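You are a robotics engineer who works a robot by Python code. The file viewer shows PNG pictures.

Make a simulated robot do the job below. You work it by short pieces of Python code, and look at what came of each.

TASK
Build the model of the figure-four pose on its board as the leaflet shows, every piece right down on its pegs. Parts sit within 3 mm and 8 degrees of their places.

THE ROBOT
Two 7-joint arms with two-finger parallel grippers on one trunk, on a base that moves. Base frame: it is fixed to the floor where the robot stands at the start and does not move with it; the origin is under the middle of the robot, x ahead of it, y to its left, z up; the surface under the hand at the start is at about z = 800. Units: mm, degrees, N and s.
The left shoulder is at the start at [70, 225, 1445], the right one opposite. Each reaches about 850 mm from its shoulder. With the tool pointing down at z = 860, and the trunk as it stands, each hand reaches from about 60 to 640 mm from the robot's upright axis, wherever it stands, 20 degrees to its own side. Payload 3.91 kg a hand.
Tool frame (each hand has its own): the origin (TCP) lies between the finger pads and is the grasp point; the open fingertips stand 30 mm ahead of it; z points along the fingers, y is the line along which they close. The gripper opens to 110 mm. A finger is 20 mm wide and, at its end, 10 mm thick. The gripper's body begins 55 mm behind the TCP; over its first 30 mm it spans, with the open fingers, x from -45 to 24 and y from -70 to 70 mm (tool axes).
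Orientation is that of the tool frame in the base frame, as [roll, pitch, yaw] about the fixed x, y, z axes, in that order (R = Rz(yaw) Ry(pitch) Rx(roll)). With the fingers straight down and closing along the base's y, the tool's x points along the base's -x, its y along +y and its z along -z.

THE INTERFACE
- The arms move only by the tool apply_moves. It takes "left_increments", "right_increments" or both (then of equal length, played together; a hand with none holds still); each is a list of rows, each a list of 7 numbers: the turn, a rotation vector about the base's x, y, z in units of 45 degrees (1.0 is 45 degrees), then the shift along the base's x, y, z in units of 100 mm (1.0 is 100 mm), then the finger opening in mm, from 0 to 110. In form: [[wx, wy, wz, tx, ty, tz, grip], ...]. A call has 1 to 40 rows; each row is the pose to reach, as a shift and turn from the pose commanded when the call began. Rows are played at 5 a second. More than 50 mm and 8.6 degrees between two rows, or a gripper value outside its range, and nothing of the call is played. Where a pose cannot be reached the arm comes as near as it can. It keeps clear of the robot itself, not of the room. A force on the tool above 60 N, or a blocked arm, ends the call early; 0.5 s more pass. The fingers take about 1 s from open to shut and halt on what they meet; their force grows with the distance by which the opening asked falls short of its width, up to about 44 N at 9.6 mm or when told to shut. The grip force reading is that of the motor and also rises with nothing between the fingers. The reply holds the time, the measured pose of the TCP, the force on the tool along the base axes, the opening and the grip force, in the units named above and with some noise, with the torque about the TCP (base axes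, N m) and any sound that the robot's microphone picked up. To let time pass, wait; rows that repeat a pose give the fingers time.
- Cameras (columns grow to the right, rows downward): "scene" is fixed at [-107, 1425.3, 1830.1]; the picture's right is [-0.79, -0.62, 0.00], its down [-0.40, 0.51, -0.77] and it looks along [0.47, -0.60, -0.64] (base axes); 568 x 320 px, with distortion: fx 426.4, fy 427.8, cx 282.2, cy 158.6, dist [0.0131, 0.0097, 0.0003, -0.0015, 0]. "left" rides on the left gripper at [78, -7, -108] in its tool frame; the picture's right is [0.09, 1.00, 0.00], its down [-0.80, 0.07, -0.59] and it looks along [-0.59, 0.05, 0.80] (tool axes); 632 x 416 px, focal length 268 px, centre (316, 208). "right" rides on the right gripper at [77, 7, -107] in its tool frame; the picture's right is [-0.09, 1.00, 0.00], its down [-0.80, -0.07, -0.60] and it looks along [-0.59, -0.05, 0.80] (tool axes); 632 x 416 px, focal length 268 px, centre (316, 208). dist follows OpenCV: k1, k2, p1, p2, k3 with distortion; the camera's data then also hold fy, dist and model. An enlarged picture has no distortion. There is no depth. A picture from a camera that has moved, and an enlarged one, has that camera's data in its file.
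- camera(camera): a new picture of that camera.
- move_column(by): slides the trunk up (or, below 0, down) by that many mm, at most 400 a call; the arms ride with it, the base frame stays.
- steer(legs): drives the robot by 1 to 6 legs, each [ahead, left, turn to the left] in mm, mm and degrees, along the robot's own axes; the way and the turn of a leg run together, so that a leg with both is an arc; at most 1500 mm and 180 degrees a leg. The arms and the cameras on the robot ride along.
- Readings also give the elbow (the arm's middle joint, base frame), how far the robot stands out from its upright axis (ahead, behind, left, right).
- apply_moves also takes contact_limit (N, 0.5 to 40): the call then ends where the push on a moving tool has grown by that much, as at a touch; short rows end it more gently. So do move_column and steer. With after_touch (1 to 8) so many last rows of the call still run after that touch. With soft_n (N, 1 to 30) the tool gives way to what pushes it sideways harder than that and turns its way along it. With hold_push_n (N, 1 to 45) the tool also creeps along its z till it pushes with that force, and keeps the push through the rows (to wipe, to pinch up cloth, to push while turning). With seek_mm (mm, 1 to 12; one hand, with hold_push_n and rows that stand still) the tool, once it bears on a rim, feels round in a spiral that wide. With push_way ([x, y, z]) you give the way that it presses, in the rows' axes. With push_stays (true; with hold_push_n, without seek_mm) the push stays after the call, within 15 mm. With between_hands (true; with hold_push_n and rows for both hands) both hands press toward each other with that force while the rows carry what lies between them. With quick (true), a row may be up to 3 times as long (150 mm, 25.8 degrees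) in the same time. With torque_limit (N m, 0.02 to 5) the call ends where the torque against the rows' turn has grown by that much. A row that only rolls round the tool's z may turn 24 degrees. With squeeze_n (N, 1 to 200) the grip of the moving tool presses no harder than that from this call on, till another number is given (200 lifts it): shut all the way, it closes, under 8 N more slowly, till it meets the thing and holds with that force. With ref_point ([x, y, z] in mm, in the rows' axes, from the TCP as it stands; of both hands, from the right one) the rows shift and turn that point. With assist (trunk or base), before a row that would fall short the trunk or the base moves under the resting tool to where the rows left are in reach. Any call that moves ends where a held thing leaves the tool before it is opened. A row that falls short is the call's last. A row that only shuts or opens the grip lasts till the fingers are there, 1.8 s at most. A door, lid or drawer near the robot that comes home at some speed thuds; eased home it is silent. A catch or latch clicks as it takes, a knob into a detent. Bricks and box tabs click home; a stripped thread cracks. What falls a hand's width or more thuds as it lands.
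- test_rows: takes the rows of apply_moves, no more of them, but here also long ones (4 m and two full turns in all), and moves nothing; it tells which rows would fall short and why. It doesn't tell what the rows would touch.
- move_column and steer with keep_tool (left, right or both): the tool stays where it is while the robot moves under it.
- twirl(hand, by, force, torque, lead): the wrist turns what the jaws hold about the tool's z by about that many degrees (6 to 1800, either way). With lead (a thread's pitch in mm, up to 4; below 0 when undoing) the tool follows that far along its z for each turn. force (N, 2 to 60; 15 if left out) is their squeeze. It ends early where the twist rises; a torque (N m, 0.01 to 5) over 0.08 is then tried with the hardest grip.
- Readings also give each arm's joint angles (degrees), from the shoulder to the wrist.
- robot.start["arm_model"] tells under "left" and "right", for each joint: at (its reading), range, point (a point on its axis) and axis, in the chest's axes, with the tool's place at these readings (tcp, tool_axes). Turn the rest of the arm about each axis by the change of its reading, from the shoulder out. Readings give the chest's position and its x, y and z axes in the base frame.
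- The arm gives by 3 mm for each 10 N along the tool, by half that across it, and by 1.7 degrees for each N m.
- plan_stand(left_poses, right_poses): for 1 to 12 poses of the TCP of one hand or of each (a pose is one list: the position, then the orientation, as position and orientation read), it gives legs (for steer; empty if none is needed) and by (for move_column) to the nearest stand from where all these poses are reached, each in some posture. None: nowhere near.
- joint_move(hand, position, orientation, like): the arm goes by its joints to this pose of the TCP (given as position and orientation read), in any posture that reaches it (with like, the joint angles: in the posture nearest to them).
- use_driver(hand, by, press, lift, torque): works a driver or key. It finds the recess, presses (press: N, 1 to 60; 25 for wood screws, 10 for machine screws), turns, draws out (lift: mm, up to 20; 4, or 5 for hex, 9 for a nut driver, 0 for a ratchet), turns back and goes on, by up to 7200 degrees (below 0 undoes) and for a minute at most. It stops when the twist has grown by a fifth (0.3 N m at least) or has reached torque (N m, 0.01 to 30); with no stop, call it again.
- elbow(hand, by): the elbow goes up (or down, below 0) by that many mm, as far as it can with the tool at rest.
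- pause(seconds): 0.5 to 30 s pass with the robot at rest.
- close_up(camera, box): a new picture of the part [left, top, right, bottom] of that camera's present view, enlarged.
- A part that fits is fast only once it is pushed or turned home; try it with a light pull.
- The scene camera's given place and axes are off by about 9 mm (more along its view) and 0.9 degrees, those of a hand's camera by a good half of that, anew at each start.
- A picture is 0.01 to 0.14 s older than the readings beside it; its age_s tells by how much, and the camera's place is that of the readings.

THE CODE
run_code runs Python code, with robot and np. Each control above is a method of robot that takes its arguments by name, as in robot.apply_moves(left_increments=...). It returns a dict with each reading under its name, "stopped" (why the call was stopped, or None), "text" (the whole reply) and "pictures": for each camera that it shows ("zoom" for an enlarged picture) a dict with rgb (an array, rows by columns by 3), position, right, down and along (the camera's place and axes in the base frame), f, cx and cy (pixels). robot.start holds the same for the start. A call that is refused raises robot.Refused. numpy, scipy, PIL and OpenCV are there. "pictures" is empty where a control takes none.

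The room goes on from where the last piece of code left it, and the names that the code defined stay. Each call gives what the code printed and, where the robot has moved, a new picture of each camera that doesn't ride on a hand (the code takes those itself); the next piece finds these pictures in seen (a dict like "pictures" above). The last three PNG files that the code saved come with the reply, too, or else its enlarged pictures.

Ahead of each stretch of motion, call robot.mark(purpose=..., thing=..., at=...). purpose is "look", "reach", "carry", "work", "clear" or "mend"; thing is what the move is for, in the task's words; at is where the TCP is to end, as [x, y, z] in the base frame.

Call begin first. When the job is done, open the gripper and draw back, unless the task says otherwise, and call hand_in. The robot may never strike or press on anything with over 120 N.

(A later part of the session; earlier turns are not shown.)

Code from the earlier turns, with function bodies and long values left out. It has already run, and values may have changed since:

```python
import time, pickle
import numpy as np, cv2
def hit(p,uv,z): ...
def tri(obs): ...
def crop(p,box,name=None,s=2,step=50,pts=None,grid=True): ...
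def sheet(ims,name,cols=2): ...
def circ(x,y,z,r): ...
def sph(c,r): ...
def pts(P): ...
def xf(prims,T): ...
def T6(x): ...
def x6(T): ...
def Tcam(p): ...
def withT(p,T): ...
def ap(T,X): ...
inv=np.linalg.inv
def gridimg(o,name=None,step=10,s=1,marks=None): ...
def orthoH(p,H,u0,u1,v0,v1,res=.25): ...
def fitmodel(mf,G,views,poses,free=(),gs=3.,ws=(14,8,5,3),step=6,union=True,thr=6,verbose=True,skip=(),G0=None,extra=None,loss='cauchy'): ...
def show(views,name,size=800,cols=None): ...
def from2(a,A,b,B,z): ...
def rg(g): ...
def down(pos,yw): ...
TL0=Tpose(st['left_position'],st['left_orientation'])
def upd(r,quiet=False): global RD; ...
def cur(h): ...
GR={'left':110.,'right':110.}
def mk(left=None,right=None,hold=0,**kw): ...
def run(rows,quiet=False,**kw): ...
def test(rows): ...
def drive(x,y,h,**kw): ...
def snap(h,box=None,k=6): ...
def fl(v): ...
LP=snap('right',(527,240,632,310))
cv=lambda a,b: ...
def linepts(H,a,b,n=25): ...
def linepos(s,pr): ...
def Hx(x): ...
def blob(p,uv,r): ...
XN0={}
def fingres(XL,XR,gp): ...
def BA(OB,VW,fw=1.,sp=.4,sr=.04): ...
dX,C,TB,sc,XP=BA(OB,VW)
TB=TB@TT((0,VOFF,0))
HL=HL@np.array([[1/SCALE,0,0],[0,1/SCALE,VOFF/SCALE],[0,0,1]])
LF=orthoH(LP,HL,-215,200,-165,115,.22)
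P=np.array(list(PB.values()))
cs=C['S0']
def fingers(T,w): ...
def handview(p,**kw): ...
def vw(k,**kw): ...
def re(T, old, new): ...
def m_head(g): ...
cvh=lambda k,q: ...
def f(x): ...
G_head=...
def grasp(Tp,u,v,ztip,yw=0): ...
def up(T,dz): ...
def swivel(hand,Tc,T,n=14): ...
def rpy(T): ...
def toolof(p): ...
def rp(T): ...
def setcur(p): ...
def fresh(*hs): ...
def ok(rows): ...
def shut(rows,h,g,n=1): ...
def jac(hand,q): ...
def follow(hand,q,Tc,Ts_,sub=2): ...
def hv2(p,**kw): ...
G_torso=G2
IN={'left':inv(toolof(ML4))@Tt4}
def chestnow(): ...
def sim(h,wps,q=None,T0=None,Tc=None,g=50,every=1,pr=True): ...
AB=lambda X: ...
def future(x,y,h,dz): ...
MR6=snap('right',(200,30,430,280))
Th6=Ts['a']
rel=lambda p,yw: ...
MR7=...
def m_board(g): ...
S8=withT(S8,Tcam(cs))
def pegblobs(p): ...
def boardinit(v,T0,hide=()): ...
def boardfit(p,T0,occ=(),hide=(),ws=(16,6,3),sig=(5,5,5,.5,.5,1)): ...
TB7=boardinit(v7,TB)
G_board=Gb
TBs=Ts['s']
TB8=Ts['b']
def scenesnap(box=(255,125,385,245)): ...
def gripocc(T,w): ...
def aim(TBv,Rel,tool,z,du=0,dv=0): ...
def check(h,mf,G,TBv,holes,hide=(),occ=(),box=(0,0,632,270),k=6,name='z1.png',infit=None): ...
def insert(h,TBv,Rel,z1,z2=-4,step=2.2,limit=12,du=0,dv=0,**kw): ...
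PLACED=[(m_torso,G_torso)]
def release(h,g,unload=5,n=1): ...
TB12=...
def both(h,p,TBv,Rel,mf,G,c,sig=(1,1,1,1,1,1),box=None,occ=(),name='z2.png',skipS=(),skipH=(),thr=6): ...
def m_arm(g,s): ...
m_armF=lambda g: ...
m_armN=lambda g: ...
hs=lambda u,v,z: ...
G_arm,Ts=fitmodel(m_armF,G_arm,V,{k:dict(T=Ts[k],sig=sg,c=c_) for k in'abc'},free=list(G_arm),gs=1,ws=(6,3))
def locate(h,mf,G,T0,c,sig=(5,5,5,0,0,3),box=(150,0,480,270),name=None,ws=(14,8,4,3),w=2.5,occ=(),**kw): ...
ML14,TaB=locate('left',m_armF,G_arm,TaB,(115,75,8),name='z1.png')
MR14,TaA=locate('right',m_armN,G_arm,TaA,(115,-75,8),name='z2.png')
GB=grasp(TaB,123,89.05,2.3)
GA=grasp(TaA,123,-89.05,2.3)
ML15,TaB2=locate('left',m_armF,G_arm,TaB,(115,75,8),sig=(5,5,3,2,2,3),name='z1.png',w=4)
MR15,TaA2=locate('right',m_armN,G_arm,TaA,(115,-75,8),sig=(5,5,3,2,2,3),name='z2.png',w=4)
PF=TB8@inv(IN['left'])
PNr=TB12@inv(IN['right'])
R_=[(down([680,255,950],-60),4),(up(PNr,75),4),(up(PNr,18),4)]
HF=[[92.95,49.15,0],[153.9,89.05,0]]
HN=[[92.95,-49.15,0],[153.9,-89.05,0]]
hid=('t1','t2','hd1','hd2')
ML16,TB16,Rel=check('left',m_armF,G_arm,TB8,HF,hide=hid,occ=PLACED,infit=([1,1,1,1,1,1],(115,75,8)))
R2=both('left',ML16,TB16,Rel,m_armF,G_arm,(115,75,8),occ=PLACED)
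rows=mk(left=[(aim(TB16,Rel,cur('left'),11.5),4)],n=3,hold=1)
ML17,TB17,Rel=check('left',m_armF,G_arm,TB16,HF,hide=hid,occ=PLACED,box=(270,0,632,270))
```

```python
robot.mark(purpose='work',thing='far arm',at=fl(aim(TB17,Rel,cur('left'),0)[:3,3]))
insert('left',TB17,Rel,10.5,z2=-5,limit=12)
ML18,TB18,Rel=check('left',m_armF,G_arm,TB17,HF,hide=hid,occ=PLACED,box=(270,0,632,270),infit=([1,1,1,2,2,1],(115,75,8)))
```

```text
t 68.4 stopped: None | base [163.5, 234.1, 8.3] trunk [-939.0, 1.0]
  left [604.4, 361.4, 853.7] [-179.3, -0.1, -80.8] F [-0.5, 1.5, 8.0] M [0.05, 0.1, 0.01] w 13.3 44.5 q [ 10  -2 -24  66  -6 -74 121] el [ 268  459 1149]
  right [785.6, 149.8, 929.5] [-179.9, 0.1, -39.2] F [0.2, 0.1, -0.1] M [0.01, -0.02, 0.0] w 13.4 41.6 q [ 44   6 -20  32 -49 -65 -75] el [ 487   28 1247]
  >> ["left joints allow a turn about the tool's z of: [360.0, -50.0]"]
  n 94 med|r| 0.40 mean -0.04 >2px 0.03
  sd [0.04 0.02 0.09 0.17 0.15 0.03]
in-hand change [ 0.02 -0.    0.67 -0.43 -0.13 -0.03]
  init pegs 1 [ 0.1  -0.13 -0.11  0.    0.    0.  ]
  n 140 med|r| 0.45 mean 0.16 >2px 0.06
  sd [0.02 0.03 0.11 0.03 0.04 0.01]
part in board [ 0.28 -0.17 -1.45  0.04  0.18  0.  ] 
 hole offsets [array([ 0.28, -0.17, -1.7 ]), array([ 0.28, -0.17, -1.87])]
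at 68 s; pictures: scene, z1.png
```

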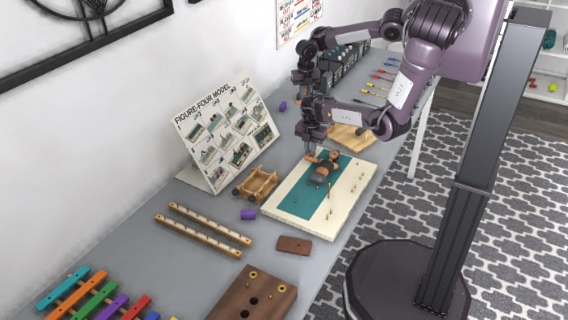

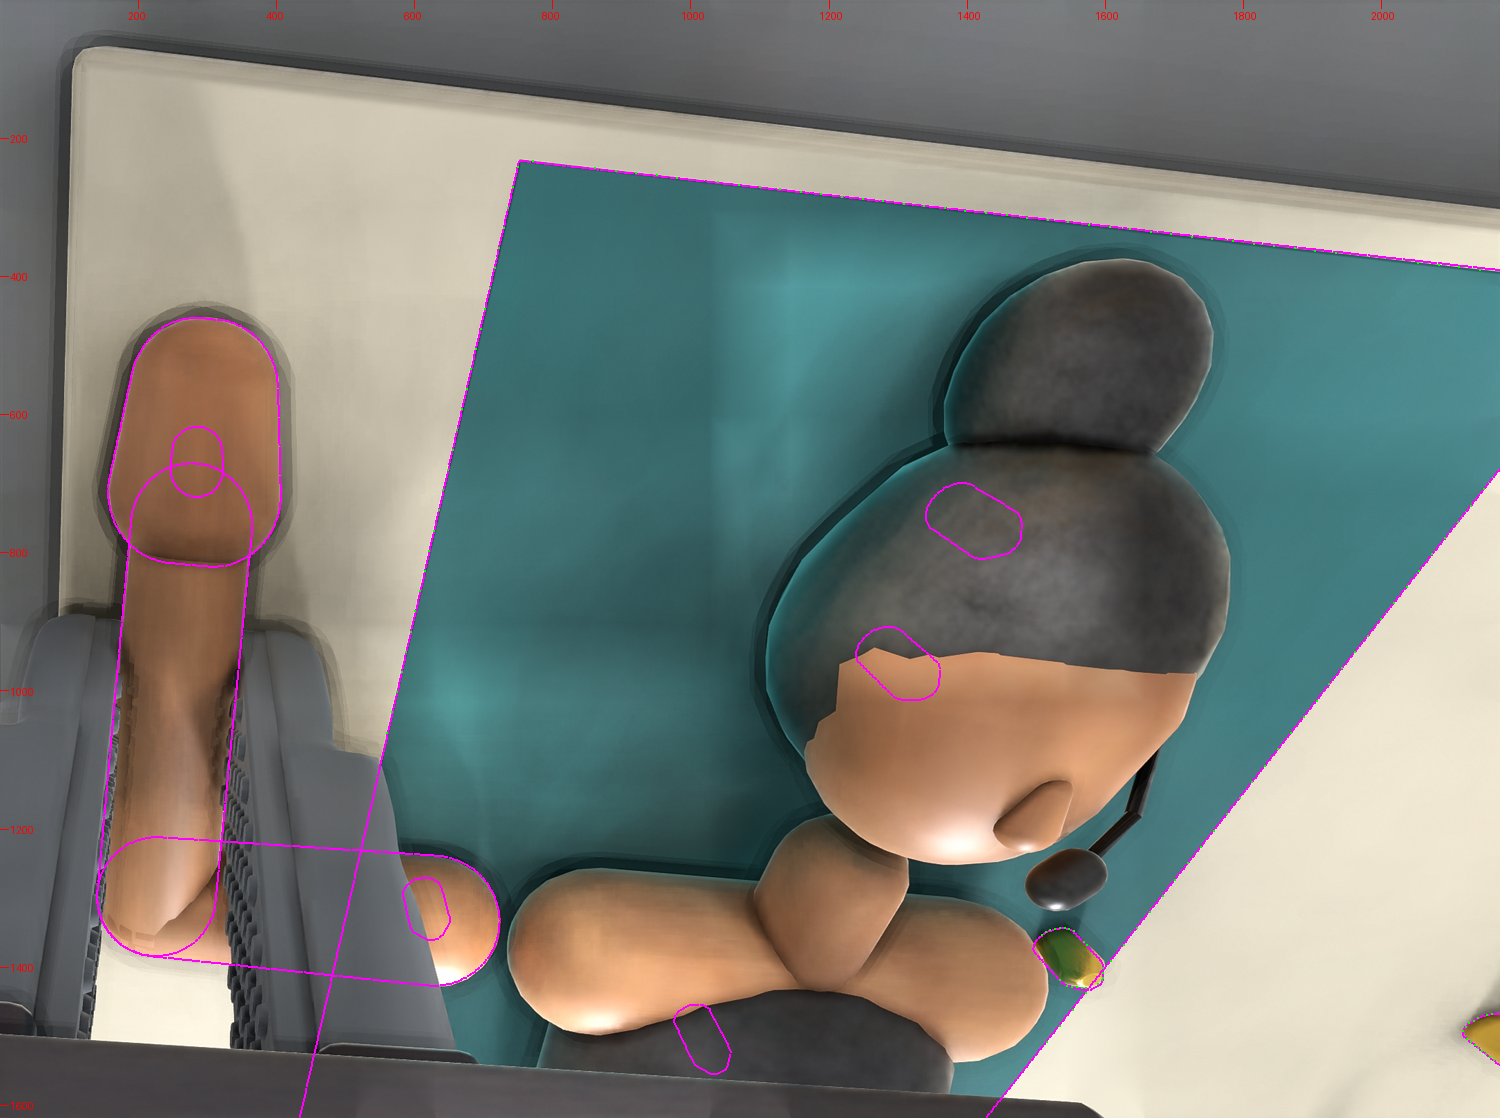

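```python
robot.mark(purpose='clear',thing='far arm',at=[560,600,990])
release('left',32,unload=3); PLACED.append((m_armF,G_arm)); fresh()
L_=[(up(cur('left'),70),32),(down([560,600,990],-130),40)]
R_=[(down([690,250,945],-58),4),(down([520,318,935],-78),4),(up(PNr,62),4),(up(PNr,18),4)]
rows=mk(left=L_,right=R_)
for a,b in zip(rows['left_increments'],rows['right_increments']): print((cur('left')[:3,3]+np.array(a[3:6])*100).round(),(cur('right')[:3,3]+np.array(b[3:6])*100).round())
ok(rows); sim('left',L_,every=4)
```

```text
[604. 362. 859.] [782. 154. 930.]
[604. 362. 874.] [768. 168. 932.]
[604. 362. 898.] [746. 191. 936.]
[603. 369. 920.] [720. 219. 940.]
[599. 389. 932.] [692. 245. 944.]
[594. 414. 939.] [658. 263. 943.]
[590. 439. 945.] [623. 277. 941.]
[585. 463. 952.] [587. 291. 939.]
[581. 488. 959.] [551. 305. 937.]
[576. 513. 966.] [515. 318. 933.]
[571. 538. 973.] [478. 326. 927.]
[567. 563. 980.] [443. 332. 917.]
[563. 584. 985.] [429. 334. 897.]
[561. 596. 989.] [428. 335. 879.]
[560. 600. 990.] [428. 335. 872.]
15 rows: every row is in reach
    1 [  9  -2 -24  68  -7 -76 121] el [ 267  458 1151]
    5 [  3  -1 -12  87 -18 -90 109] el [ 238  463 1146]
    9 [  2  -4  14  95 -37 -97  76] el [ 234  454 1145]
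    12 [   6   -6   26   95  -45 -101   60] el [ 252  453 1148]
at 69 s; pictures: scene
```

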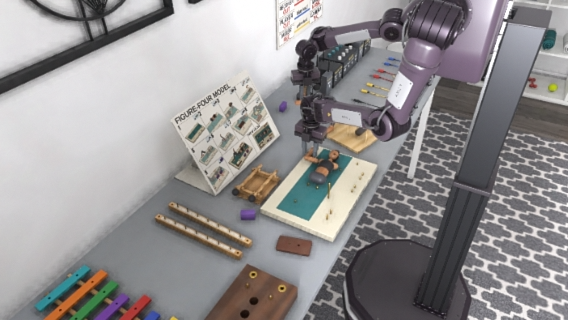

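```python
def stagger(first,second,lag,**kw):
    (h1,w1),(h2,w2)=first,second
    a=mk(**{h1:w1},**kw)[h1+'_increments']; b=[[0,0,0,0,0,0,float(GR[h2])]]*lag+mk(**{h2:w2},**kw)[h2+'_increments']
    n=max(len(a),len(b)); return {h1+'_increments':a+[a[-1]]*(n-len(a)),h2+'_increments':b+[b[-1]]*(n-len(b))}
def table(rows):
    for i in range(len(list(rows.values())[0])): print(i+1,[ (cur(k.split('_')[0])[:3,3]+np.array(v[i][3:6])*100).round().astype(int).tolist() for k,v in rows.items()])
L_=[(up(cur('left'),70),32),(down([560,560,945],-115),40),(down([470,720,950],-150),70)]
rows=stagger(('left',L_),('right',R_),4); table(rows); sim('left',L_,every=5)
robot.mark(purpose='carry',thing='near arm',at=fl(PNr[:3,3]))
if ok(rows): run(rows)
hid=('t1','t2','hd1','hd2','shF','handF')
MR19,TB19,Rel=check('right',m_armN,G_arm,TB12,HN,hide=hid,occ=PLACED,infit=([1,1,1,1,1,1],(115,-75,8)))
```

```text
1 [[604, 362, 861], [786, 149, 929]]
2 [[604, 362, 881], [786, 149, 929]]
3 [[604, 364, 911], [786, 149, 929]]
4 [[598, 389, 927], [786, 149, 929]]
5 [[589, 427, 931], [782, 154, 930]]
6 [[581, 465, 935], [768, 168, 932]]
7 [[573, 504, 939], [746, 191, 936]]
8 [[564, 542, 943], [720, 219, 940]]
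9 [[551, 576, 945], [692, 245, 944]]
10 [[533, 609, 947], [658, 263, 943]]
11 [[515, 641, 948], [623, 277, 941]]
12 [[497, 672, 949], [587, 291, 939]]
13 [[482, 699, 949], [551, 305, 937]]
14 [[473, 715, 950], [515, 318, 933]]
15 [[470, 720, 950], [478, 326, 927]]
16 [[470, 720, 950], [443, 332, 917]]
17 [[470, 720, 950], [429, 334, 897]]
18 [[470, 720, 950], [428, 335, 879]]
19 [[470, 720, 950], [428, 335, 872]]
    1 [  9  -2 -24  67  -7 -75 121] el [ 268  457 1151]
    6 [  2   0  -7  88 -21 -89 104] el [ 228  467 1144]
    11 [  1  -2  27  92 -47 -93  65] el [ 221  468 1144]
    16 [  5   1  48  87 -64 -94  37] el [ 238  491 1147]
19 rows: every row is in reach
t 74.3 stopped: None | base [163.5, 234.1, 8.3] trunk [-939.0, 1.0]
  left [470.0, 720.0, 949.7] [-179.5, 0.0, -150.2] F [0.0, -0.9, 0.9] M [-0.02, -0.02, 0.02] w 69.2 0.1 q [  5   1  48  88 -63 -93  37] el [ 235  489 1146]
  right [427.7, 332.8, 874.8] [-180.0, -0.3, -81.3] F [0.4, 0.2, -0.2] M [0.01, -0.02, 0.05] w 13.4 41.0 q [  4   5 -55  82 -31 -78  -5] el [ 297   19 1145]
  >> ["left joints allow a turn about the tool's z of: [220.0, -250.0]", "right joints allow a turn about the tool's z of: [160.0, -270.0]"]
  n 81 med|r| 0.43 mean -0.01 >2px 0.00
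  sd [0.07 0.03 0.13 0.17 0.18 0.04]
in-hand change [-0.48  0.66  0.98  0.21  0.99 -0.2 ]
  init pegs 3 [-0.36 -0.02  0.    0.    0.01 -0.04]
  n 162 med|r| 0.08 mean -0.04 >2px 0.00
  sd [0.02 0.02 0.05 0.02 0.04 0.02]
part in board [ 1.7  -0.02 17.84 -0.33 -0.63 -0.04] 
 hole offsets [array([ 1.66, -0.08, 19.14]), array([ 1.63, -0.12, 20.05])]
at 74 s; pictures: scene, z1.png
```

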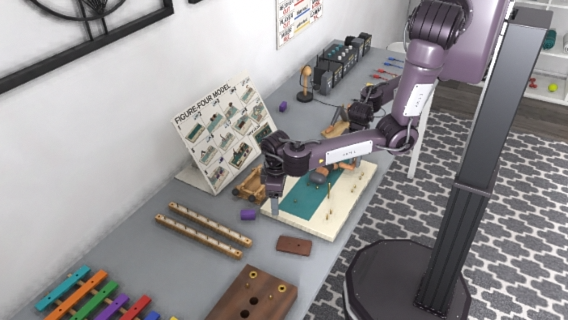

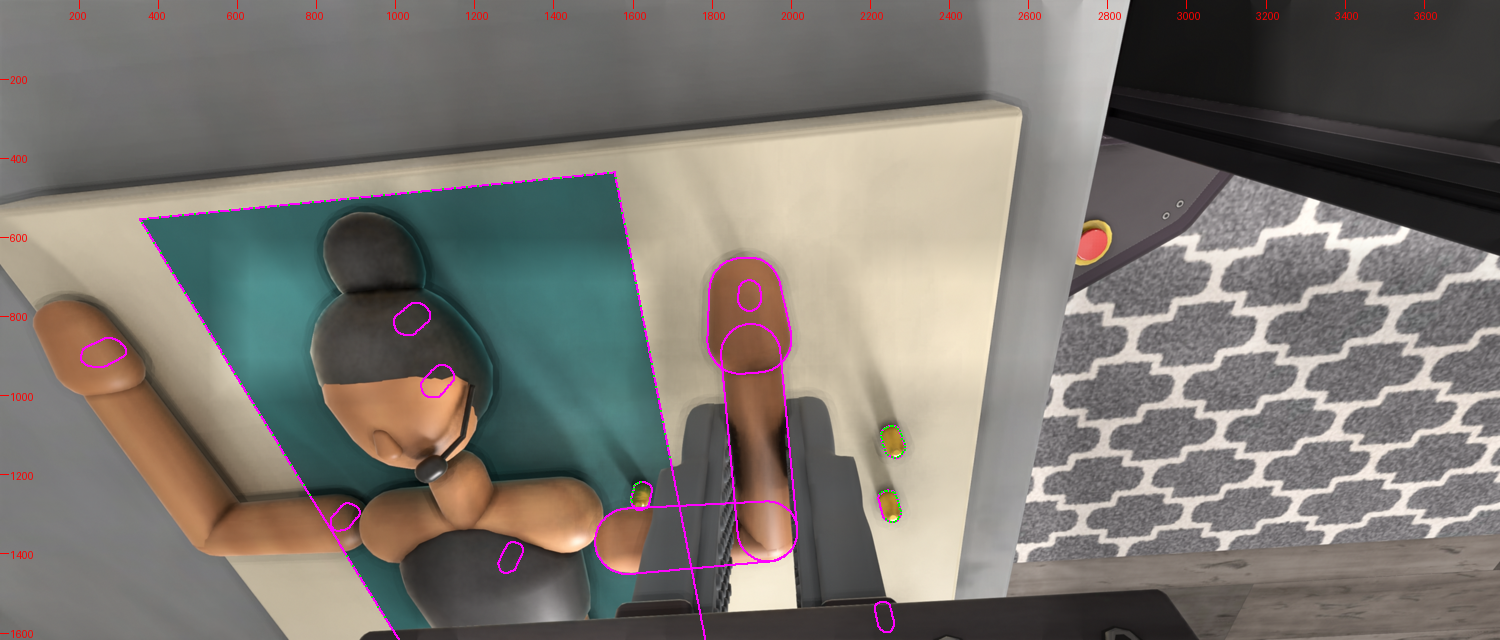

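```python
def refit(h,p,TBv,Rel,mf,G,c,sig=(1,1,1,1,1,1),**kw):
    V=[handview(p,pose='a',step=8,w=2,pre=TBv,**kw)]
    _,T_=fitmodel(mf,G,V,dict(a=dict(T=Rel,sig=sig,c=c)),ws=(4,3)); return T_['a']
R2=refit('right',MR19,TB19,Rel,m_armN,G_arm,(115,-75,8)); print([(ap(R2,q)-q).round(2) for q in np.array(HN)])
Rel=Rel@T6(x6(inv(Rel)@R2)*.6); IN['right']=inv(toolof(MR19))@TB19@Rel
robot.mark(purpose='work',thing='near arm',at=fl(aim(TB19,Rel,cur('right'),0)[:3,3]))
insert('right',TB19,Rel,17,z2=-5,limit=12)
MR20,TB20,Rel=check('right',m_armN,G_arm,TB19,HN,hide=hid,occ=PLACED,box=(0,40,450,270),infit=([1,1,1,2,2,1],(115,-75,8)))
```

```text
n 143 med|r| 0.41 mean -0.06 >2px 0.01
  sd [0.05 0.02 0.1  0.13 0.13 0.03]
[array([ 1.  ,  0.24, 18.35]), array([ 0.82, -0.02, 18.05])]
t 77.3 stopped: stopped in row 11 (right hand): the force on the tool changed by as much as was asked; the commanded pose now lies on the row's line, as far along as the tool got | base [163.5, 234.1, 8.3] trunk [-939.0, 1.0]
  left [470.3, 720.0, 950.1] [-179.5, 0.0, -150.1] F [0.0, 0.4, 0.0] M [0.0, -0.01, -0.04] w 69.2 0.1 q [  5   1  48  88 -63 -93  37] el [ 233  490 1148]
  right [426.4, 335.2, 854.4] [-179.9, -0.2, -81.3] F [-0.6, 0.0, 1.3] M [-0.01, 0.0, 0.0] w 13.4 41.0 q [  6   5 -58  77 -29 -74  -5] el [ 306   16 1148]
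  >> ["right joints allow a turn about the tool's z of: [140.0, -270.0]", "stopped in row 11 (right hand): the force on the tool changed by as much as was asked; the commanded pose now lies on the row's line, as far along as the tool got"]
  n 82 med|r| 0.32 mean 0.00 >2px 0.00
  sd [0.07 0.03 0.14 0.16 0.18 0.04]
in-hand change [ 0.43 -0.11 -0.27  0.05 -0.49  0.01]
  init pegs 2 [ 0.51 -0.64 -1.39 -0.   -0.   -0.01]
  n 163 med|r| 0.10 mean -0.06 >2px 0.00
  sd [0.02 0.02 0.04 0.02 0.04 0.01]
part in board [ 0.1   0.03 -0.82 -0.04  0.03 -0.12] 
 hole offsets [array([-0.  , -0.16, -0.84]), array([-0.08, -0.28, -0.84])]
at 77 s; pictures: scene, z1.png
```

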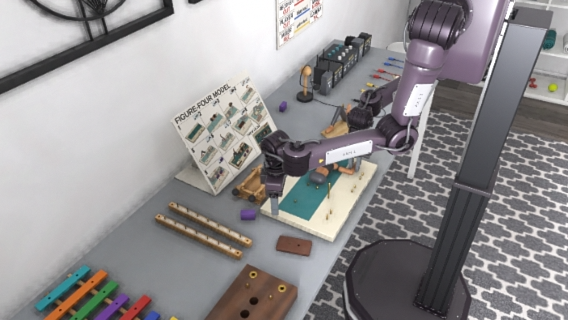

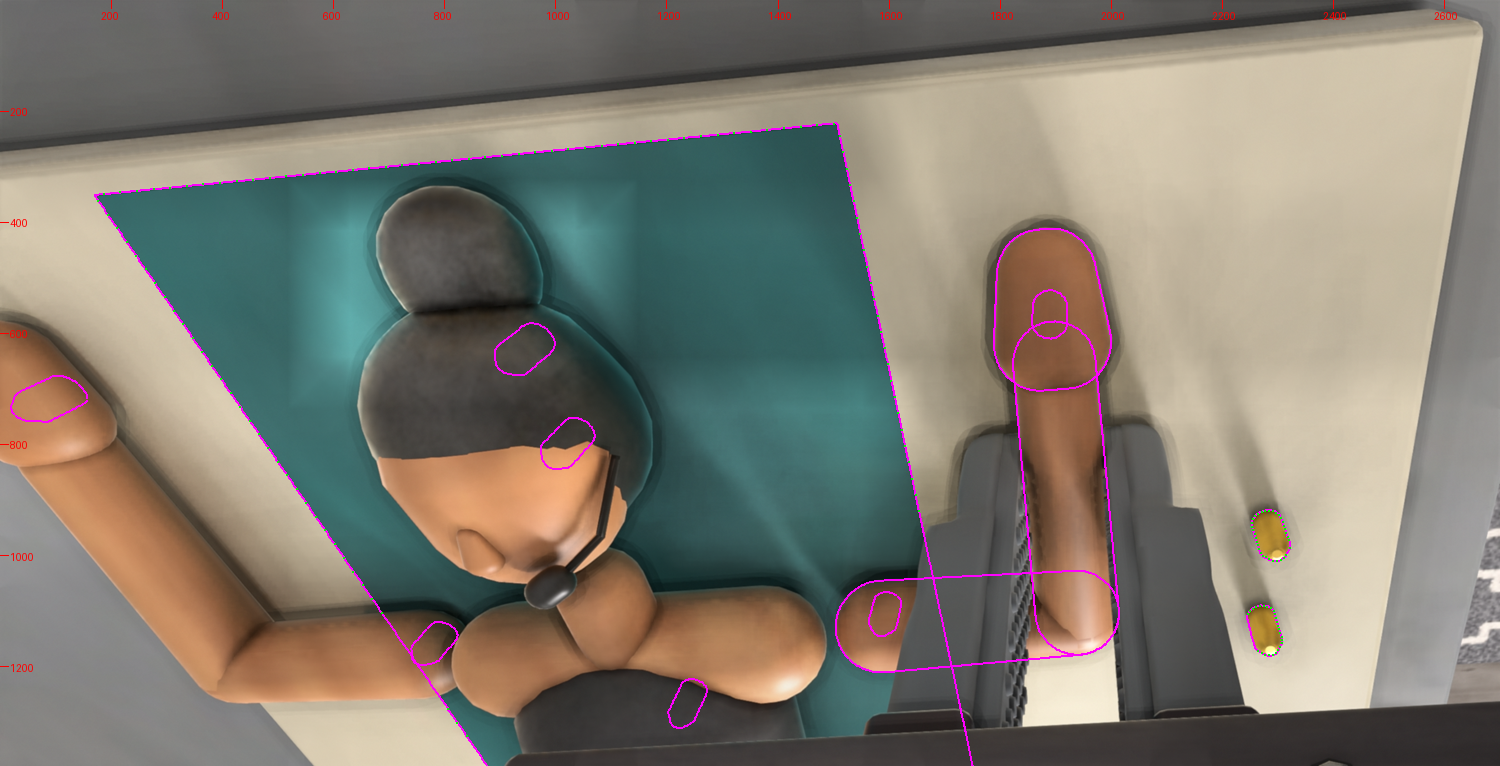

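```python
S7=S8
pickle.dump(dict(G_torso=G_torso,G_head=G_head,G_arm=G_arm,G_board=G_board,TBs=TBs,dX=dX,XN0=XN0),open('m2.pkl','wb'))
c7=handview(MR7)['p']; c1=C['MR1']; c0=C['MR0']; cL=C['ML0']
# the scene camera saw the stand unhidden while the robot was away
a=crop(cs,(1550,360,1950,700),s=2.2,step=20); b=crop(c7,(1850,0,3300,950),s=.62,step=100); c=crop(c1,(2650,450,3600,1450),s=.8,step=100); d=crop(cL,(400,620,950,1400),s=1,step=50)
sheet([a,b,c,d],'z1.png',2)
o=orthoH(LP,HL,-175,-10,-90,50,.11); gridimg(o,'z2.png',step=5,marks=P)
```

```text
at 77 s; pictures: z1.png, z2.png
```

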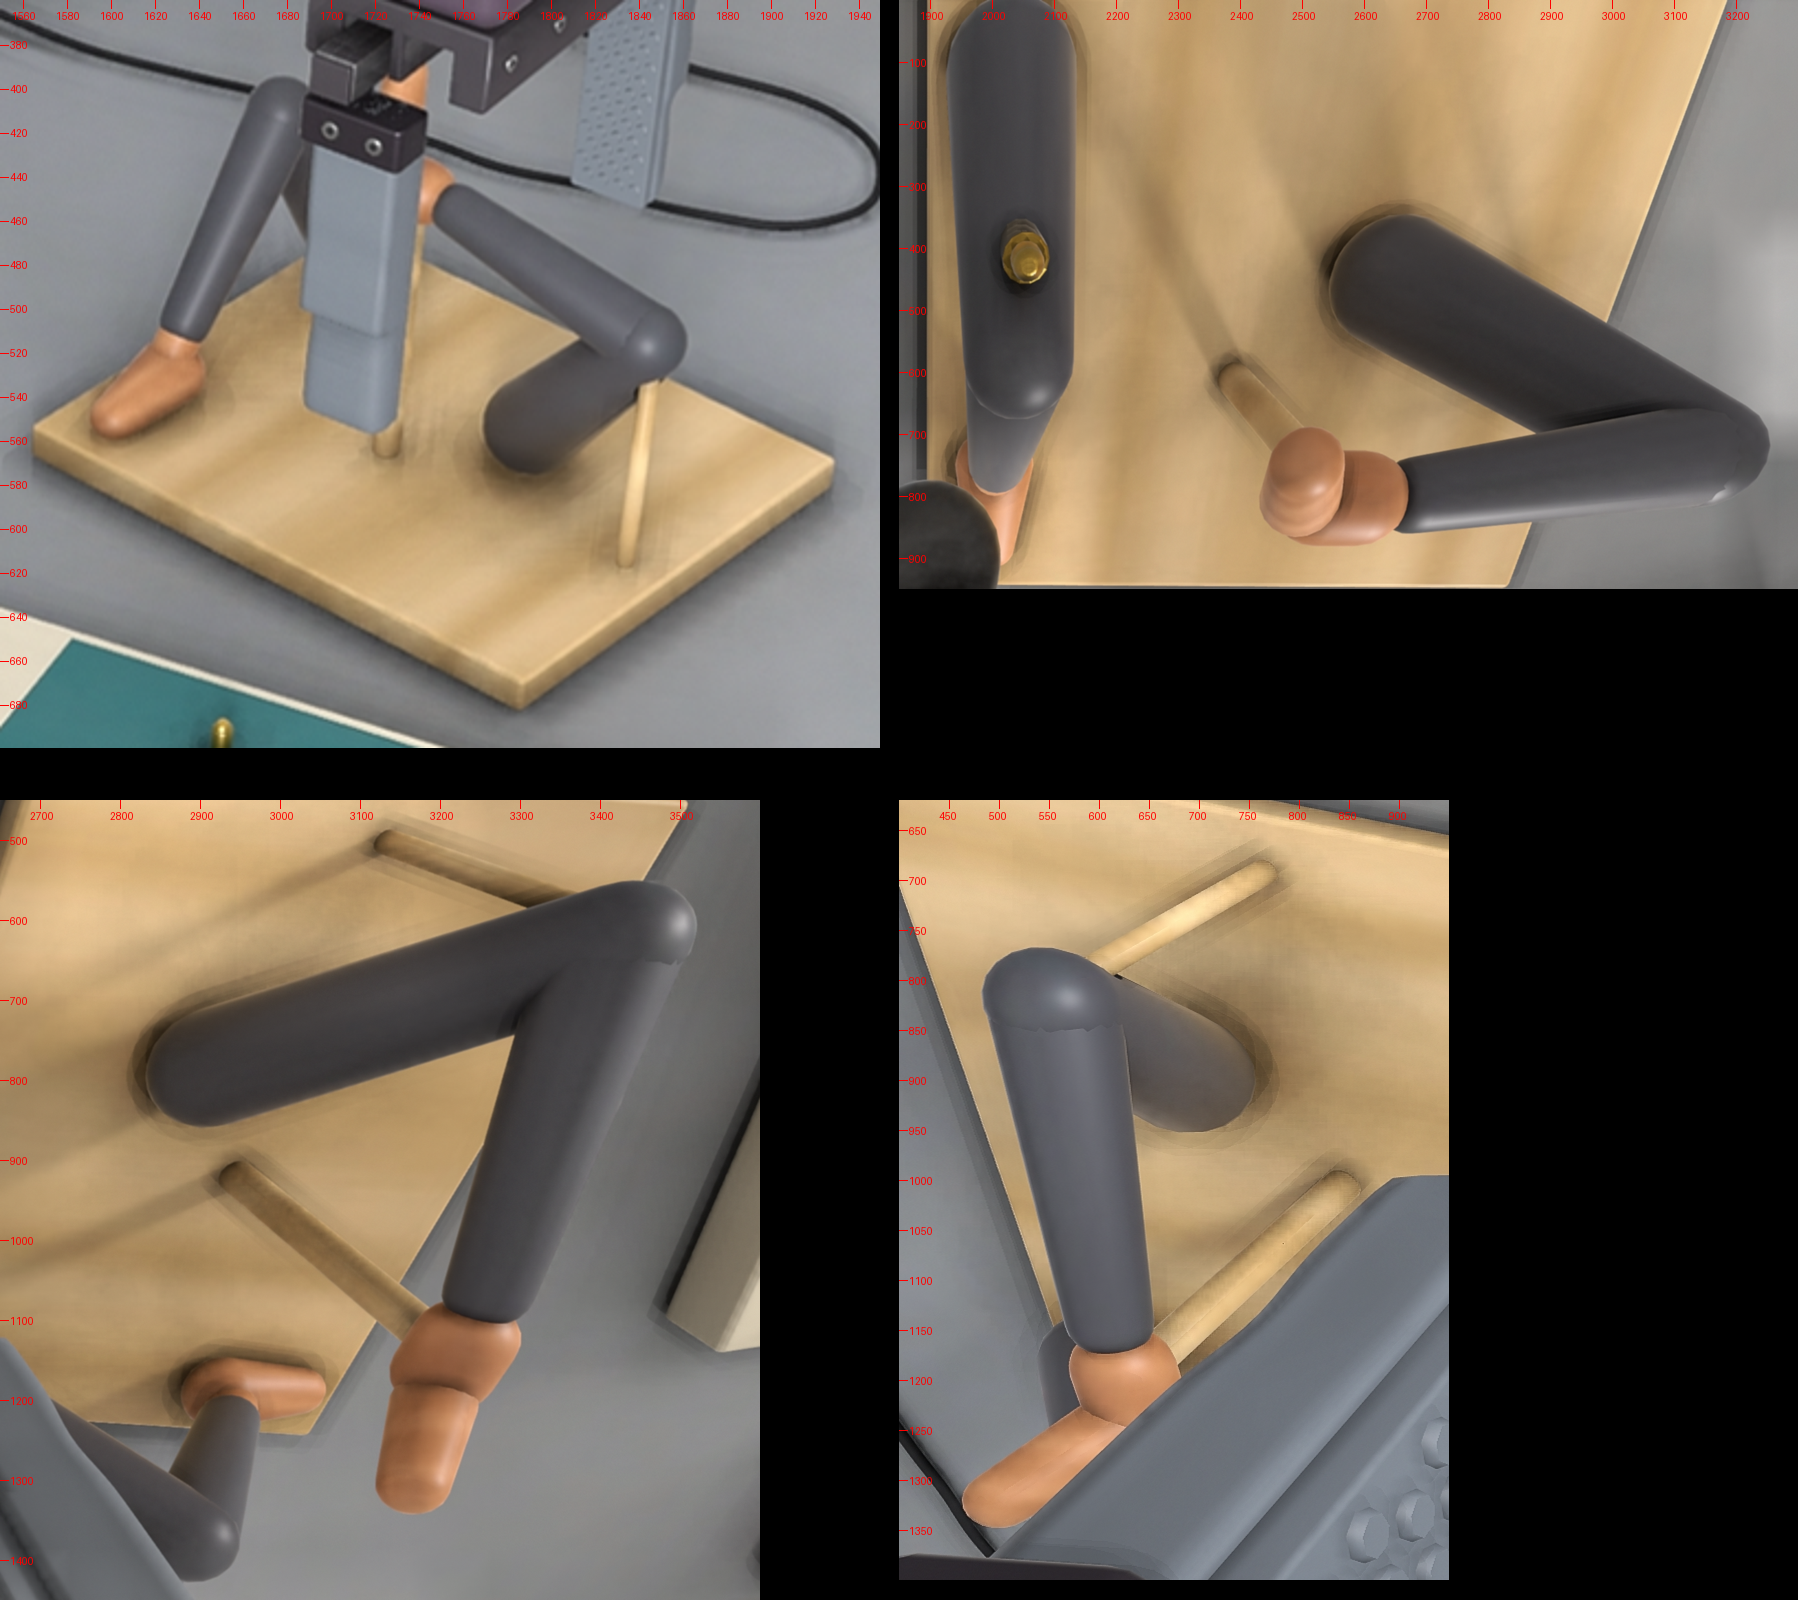

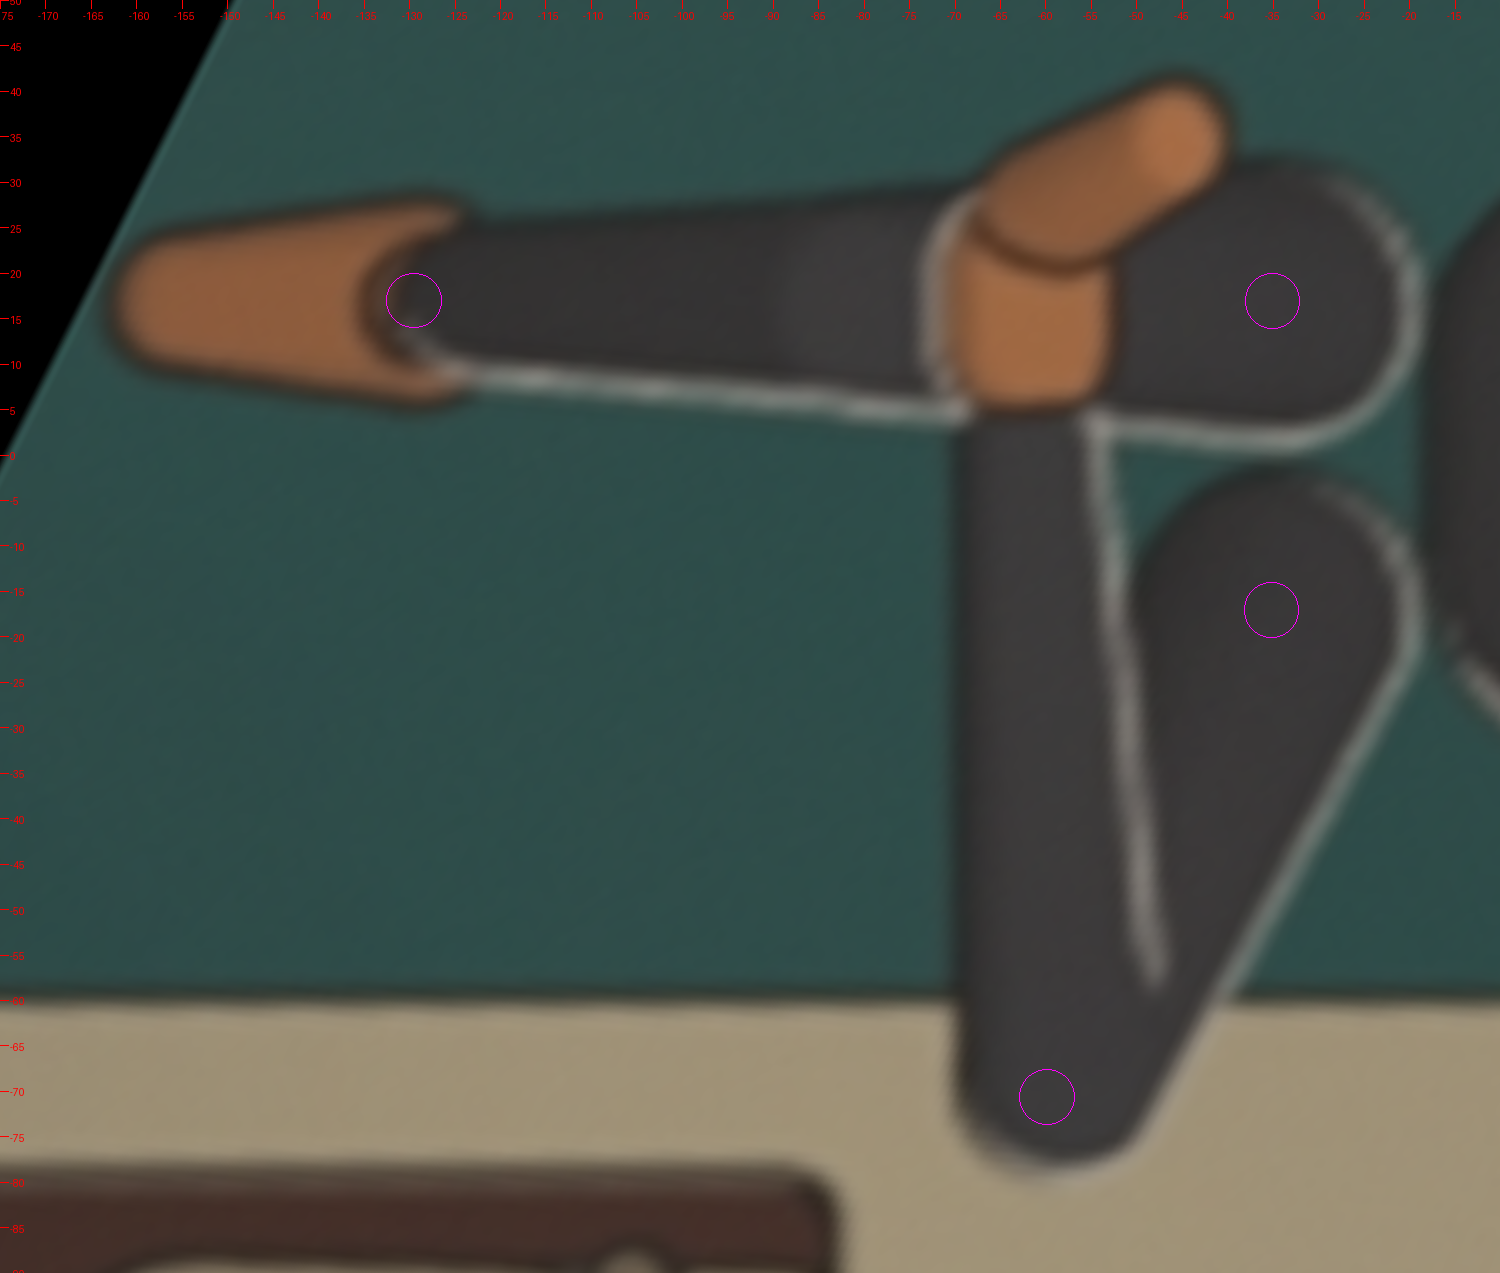

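```python
c7=withT(MR7,TB@inv(TB7)@Tcam(handview(MR7)['p']))
A_={'S':(cs,(1550,360),2.2,(0,0)),'7':(c7,(1850,0),.62,(900,0)),'1':(c1,(2650,450),.8,(0,800)),'L':(cL,(400,620),1,(900,800))}
def T_(**d):
    return tri([(A_[k[-1]][0],(np.array(q,float)-A_[k[-1]][3])/A_[k[-1]][2]+A_[k[-1]][1]) for k,q in d.items()])
K2=dict(knee=T_(S=(645,345),_7=(1722,452),_1=(640,925),L=(1050,997)),hip=T_(S=(533,425),_7=(1400,283),_1=(205,1068),L=(1197,1072)),ank=T_(_7=(1345,497),_1=(455,1355),L=(1125,1380)),toe=T_(_7=(1308,460),_1=(413,1478),L=(997,1497)),send=T_(S=(450,205),_7=(1425,495),_1=(487,1292),L=(1110,1325)),rodk=T_(S=(627,562),_1=(390,842),L=(1265,872)),roda=T_(S=(388,450),_1=(235,1175),L=(1342,1185),_7=(1235,372)))
K1=dict(knee=T_(S=(283,108),_7=(1020,365),_1=(197,1540)),ank=T_(S=(180,325),_1=(232,1415),_7=(1000,465)),toe=T_(S=(112,418),_1=(308,1390),_7=(995,545)))
ZS=808
Tl2=from2((-35.15,-17),K2['hip'][0],(-59.86,-70.6),K2['rodk'][0],ZS)
for k,v in K2.items(): print(k,v[0],np.round(v[1],1),ap(inv(Tl2),v[0]))
hipF=hit(c7,(np.array([1012,65.])-[900,0])/.62+[1850,0],ZS+14); print(hipF)
Tl1=from2((-35.1,17),hipF,(-156,17),K1['toe'][0],ZS)
for k,v in K1.items(): print(k,v[0],np.round(v[1],1),ap(inv(Tl1),v[0]))
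print(rp(Tl1),rp(Tl2))
for z in (80,90,100): print(ap(inv(Tl1),hit(c7,(np.array([1028,267.])-[900,0])/.62+[1850,0],ZS+z)))
```

```text
knee [484.39 147.8  888.68] [2.3 1.6 1.4 1.2] [-60.03 -69.73  80.68]
hip [534.45 117.66 820.52] [0.8 2.1 2.2 2. ] [-35.1  -16.88  12.52]
ank [571.02 140.68 905.8 ] [0.4 0.5 0.3] [-61.68  17.18  97.8 ]
toe [587.08 122.81 930.34] [0.4 0.9 0.7] [-45.52  34.96 122.34]
send [555.9  142.38 905.03] [1.6 1.9 1.3 0.6] [-61.84   1.96  97.03]
rodk [483.4  147.78 810.44] [1.1 0.4 0.8] [-59.91 -70.72   2.44]
roda [571.23 140.17 809.46] [0.9 0.3 0.8 0.3] [-61.19  17.44   1.46]
[631.12  60.65 822.  ]
knee [635.85 110.21 892.79] [0.4 0.6 0.4] [-83.34  16.67  84.79]
ank [640.73 151.7  831.74] [0.9 0.9 0.2] [-125.11   17.31   23.74]
toe [643.71 184.   813.87] [0.2 0.6 0.7] [-157.55   17.      5.87]
[610.8   28.99 808.     0.     0.   -95.83] [547.72  81.04 808.     0.     0.   -95.78]
[-66.12  16.05  80.  ]
[-64.53  16.8   90.  ]
[-62.95  17.55 100.  ]
at 77 s; pictures: none, as the robot has not moved
```

```python
def m_leg1(g):
    v=17
    th=[sph([-35.1,v,g['hz']],g['hr']),sph([g['ku'],v,g['kz']],g['kr'])]
    sh=[sph([g['ku'],v,g['kz']],g['kr2']),sph([g['au'],v,g['az']],g['ar'])]
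    ft=[sph([g['f1u'],v+k*g['f1v'],g['f1z']],g['f1r']) for k in(1,-1)]+[sph([g['f2u'],v+k*g['f2v'],g['f2z']],g['f2r']) for k in(1,-1)]+[sph([g['f3u'],v,g['f3z']],g['f3r'])]
    an=[sph([g['au'],v,g['az']],g['ar2']),sph([g['f3u'],v,g['f3z']],g['ar2'])]
    col=[pts(np.vstack([circ(g['pu'],v,70,g['cr'])[::2],circ(g['pu'],v,g['cz'],g['cr'])[::2]]))]
    pg=[pts(np.vstack([circ(g['pu'],v,70,2.9)[::2],circ(g['pu'],v,g['pz']-2.3,2.9)[::2],circ(g['pu'],v,g['pz'],1.6)[::2]]))]
    return [th,sh,ft,an,col,pg]
G_leg1=dict(hz=14,hr=15.5,ku=-80,kz=81,kr=11.8,kr2=11.5,au=-124,az=26,ar=7.8,ar2=6.5,f1u=-128,f1v=3.5,f1z=7.5,f1r=7.5,f2u=-156,f2v=1,f2z=6,f2r=6.3,f3u=-130,f3z=14,f3r=7,pu=-62,cr=4.5,cz=88,pz=98)
def m_leg2(g):
    kn=[g['ku'],g['kv'],g['kz']]
    th=[sph([-35.15,-17,g['hz']],g['hr']),sph(kn,g['kr'])]
    sh=[sph(kn,g['kr2']),sph([g['su'],g['sv'],g['sz']],g['sr'])]
    an=[sph([g['a1u'],g['a1v'],g['a1z']],g['a1r']),sph([g['a2u'],g['a2v'],g['a2z']],g['a2r'])]
    ft=[sph([g['f1u'],g['f1v'],g['f1z']],g['f1r']),sph([g['f2u'],g['f2v'],g['f2z']],g['f2r'])]
    return [th,sh,an,ft]
G_leg2=dict(hz=14,hr=15.5,ku=-58,kv=-67.5,kz=79,kr=11.8,kr2=11.5,su=-61.7,sv=6,sz=96,sr=8,a1u=-61.7,a1v=13,a1z=97,a1r=9.5,a2u=-61.7,a2v=20,a2z=98,a2r=9.5,f1u=-59,f1v=26,f1z=104,f1r=8,f2u=-45.5,f2v=35,f2z=122,f2r=6.5)
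gS=gripocc(TL0,109.7); oc7=fingers(TB@inv(TB7)@toolof(MR7),37.1)+xf(m_head(G_head),TB@inv(TB7)@toolof(MR7)@inv(toolof(MR6))@Th6)
sg=[3,3,1,0,0,2]; sg2=[2,2,2,0,0,.3]
o1=xf(m_leg1(G_leg1),Tl1); o2=xf(m_leg2(G_leg2),Tl2)
def ad(v,o): v['occ']=list(v.get('occ',()))+o; return v
V2=[dict(p=cs,pose='a',sig=.5,w=.5,step=4,occ=gS),dict(p=c7,pose='b',step=14,w=1.6,occ=oc7),vw('MR1',pose='c',step=12,w=1.6),vw('MR0',pose='c',step=12,w=1.6),vw('ML0',pose='d',step=8)]
t=time.time()
G_leg2,Ts=fitmodel(m_leg2,G_leg2,V2,{k:dict(T=Tl2,sig=sg if k=='a' else sg,c=(-50,-20,50)) for k in 'abcd'},free=list(G_leg2),gs=2,ws=(14,7,3),extra=lambda g,Ts:np.concatenate([x6(inv(Ts['a'])@Ts[k])/[.5,.5,.5,.1,.1,.1] for k in'bcd']))
print(rg(G_leg2),time.time()-t)
for k in'abcd': print(rp(Ts[k]))
Tl2=Ts['b']; show(V2+[dict(p=LF,prims=m_leg2(G_leg2),ed=None)],'z2.png',600)
V1=[dict(p=cs,pose='a',sig=.5,w=.5,step=4,occ=gS),dict(p=c7,pose='b',step=12,w=1.6,occ=oc7),ad(vw('MR1',pose='c',step=10,w=1.6),o2),ad(vw('MR0',pose='c',step=10,w=1.6),o2)]
G_leg1,Ts=fitmodel(m_leg1,G_leg1,V1,{k:dict(T=Tl1,sig=sg,c=(-80,17,40)) for k in 'abc'},free=[k for k in G_leg1 if k not in('pu','cr','cz','pz')],gs=2,ws=(14,7,3),skip=(4,5),extra=lambda g,Ts:np.concatenate([x6(inv(Ts['a'])@Ts[k])/[.5,.5,.5,.1,.1,.1] for k in'bc']))
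print(rg(G_leg1),time.time()-t)
for k in'abc': print(rp(Ts[k]))
Tl1=Ts['b']; show(V1+[dict(p=LF,prims=m_leg1(G_leg1),ed=None)],'z1.png',600)
```

```text
n 82 med|r| 0.20 mean -0.17 >2px 0.00
  n 175 med|r| 0.27 mean 0.03 >2px 0.08
  n 185 med|r| 0.88 mean -0.08 >2px 0.21
  n 225 med|r| 0.44 mean -0.04 >2px 0.08
  n 147 med|r| 0.24 mean 0.04 >2px 0.00
  sd [0.24 0.21 0.44 0.52 0.07 0.2  0.45 0.52 0.18 0.16 0.44 0.53 0.25 0.25 0.47 0.52]
{'hz': 13.64, 'hr': 15.17, 'ku': -60.77, 'kv': -66.65, 'kz': 79.57, 'kr': 11.44, 'kr2': 11.05, 'su': -61.68, 'sv': 2.35, 'sz': 96.02, 'sr': 7.81, 'a1u': -61.64, 'a1v': 14.1, 'a1z': 97.06, 'a1r': 9.61, 'a2u': -61.31, 'a2v': 21.95, 'a2z': 97.03, 'a2r': 9.69, 'f1u': -59.01, 'f1v': 28.04, 'f1z': 101.66, 'f1r': 7.87, 'f2u': -44.89, 'f2v': 35.43, 'f2z': 122.66, 'f2r': 6.27} 16.33213758468628
[548.8   80.92 807.87   0.     0.   -94.18]
[549.21  81.31 808.51   0.     0.   -94.11]
[548.96  80.28 807.76   0.     0.   -94.31]
[549.28  80.97 808.48   0.     0.   -94.15]
  n 63 med|r| 0.17 mean -0.12 >2px 0.00
  n 131 med|r| 0.18 mean 0.06 >2px 0.02
  n 54 med|r| 0.50 mean 0.02 >2px 0.09
  n 56 med|r| 0.40 mean -0.17 >2px 0.05
  sd [0.33 0.2  0.53 0.1  0.08 0.04 0.59 0.06 0.33 0.24 0.56 0.13]
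{'hz': 13.09, 'hr': 15.4, 'ku': -82.26, 'kz': 83.43, 'kr': 11.32, 'kr2': 11.2, 'au': -122.73, 'az': 26.48, 'ar': 7.88, 'ar2': 6.51, 'f1u': -128.87, 'f1v': 1.36, 'f1z': 9.37, 'f1r': 9.8, 'f2u': -155.89, 'f2v': 0.33, 'f2z': 6.4, 'f2r': 6.86, 'f3u': -130.0, 'f3z': 14.0, 'f3r': 7.01, 'pu': -62.0, 'cr': 4.5, 'cz': 88.0, 'pz': 98.0} 27.566521167755127
[610.44  28.92 808.45   0.     0.   -96.26]
[610.54  29.62 808.86   0.     0.   -96.31]
[610.07  28.32 807.98   0.     0.   -96.16]
at 77 s; pictures: z2.png, z1.png
```

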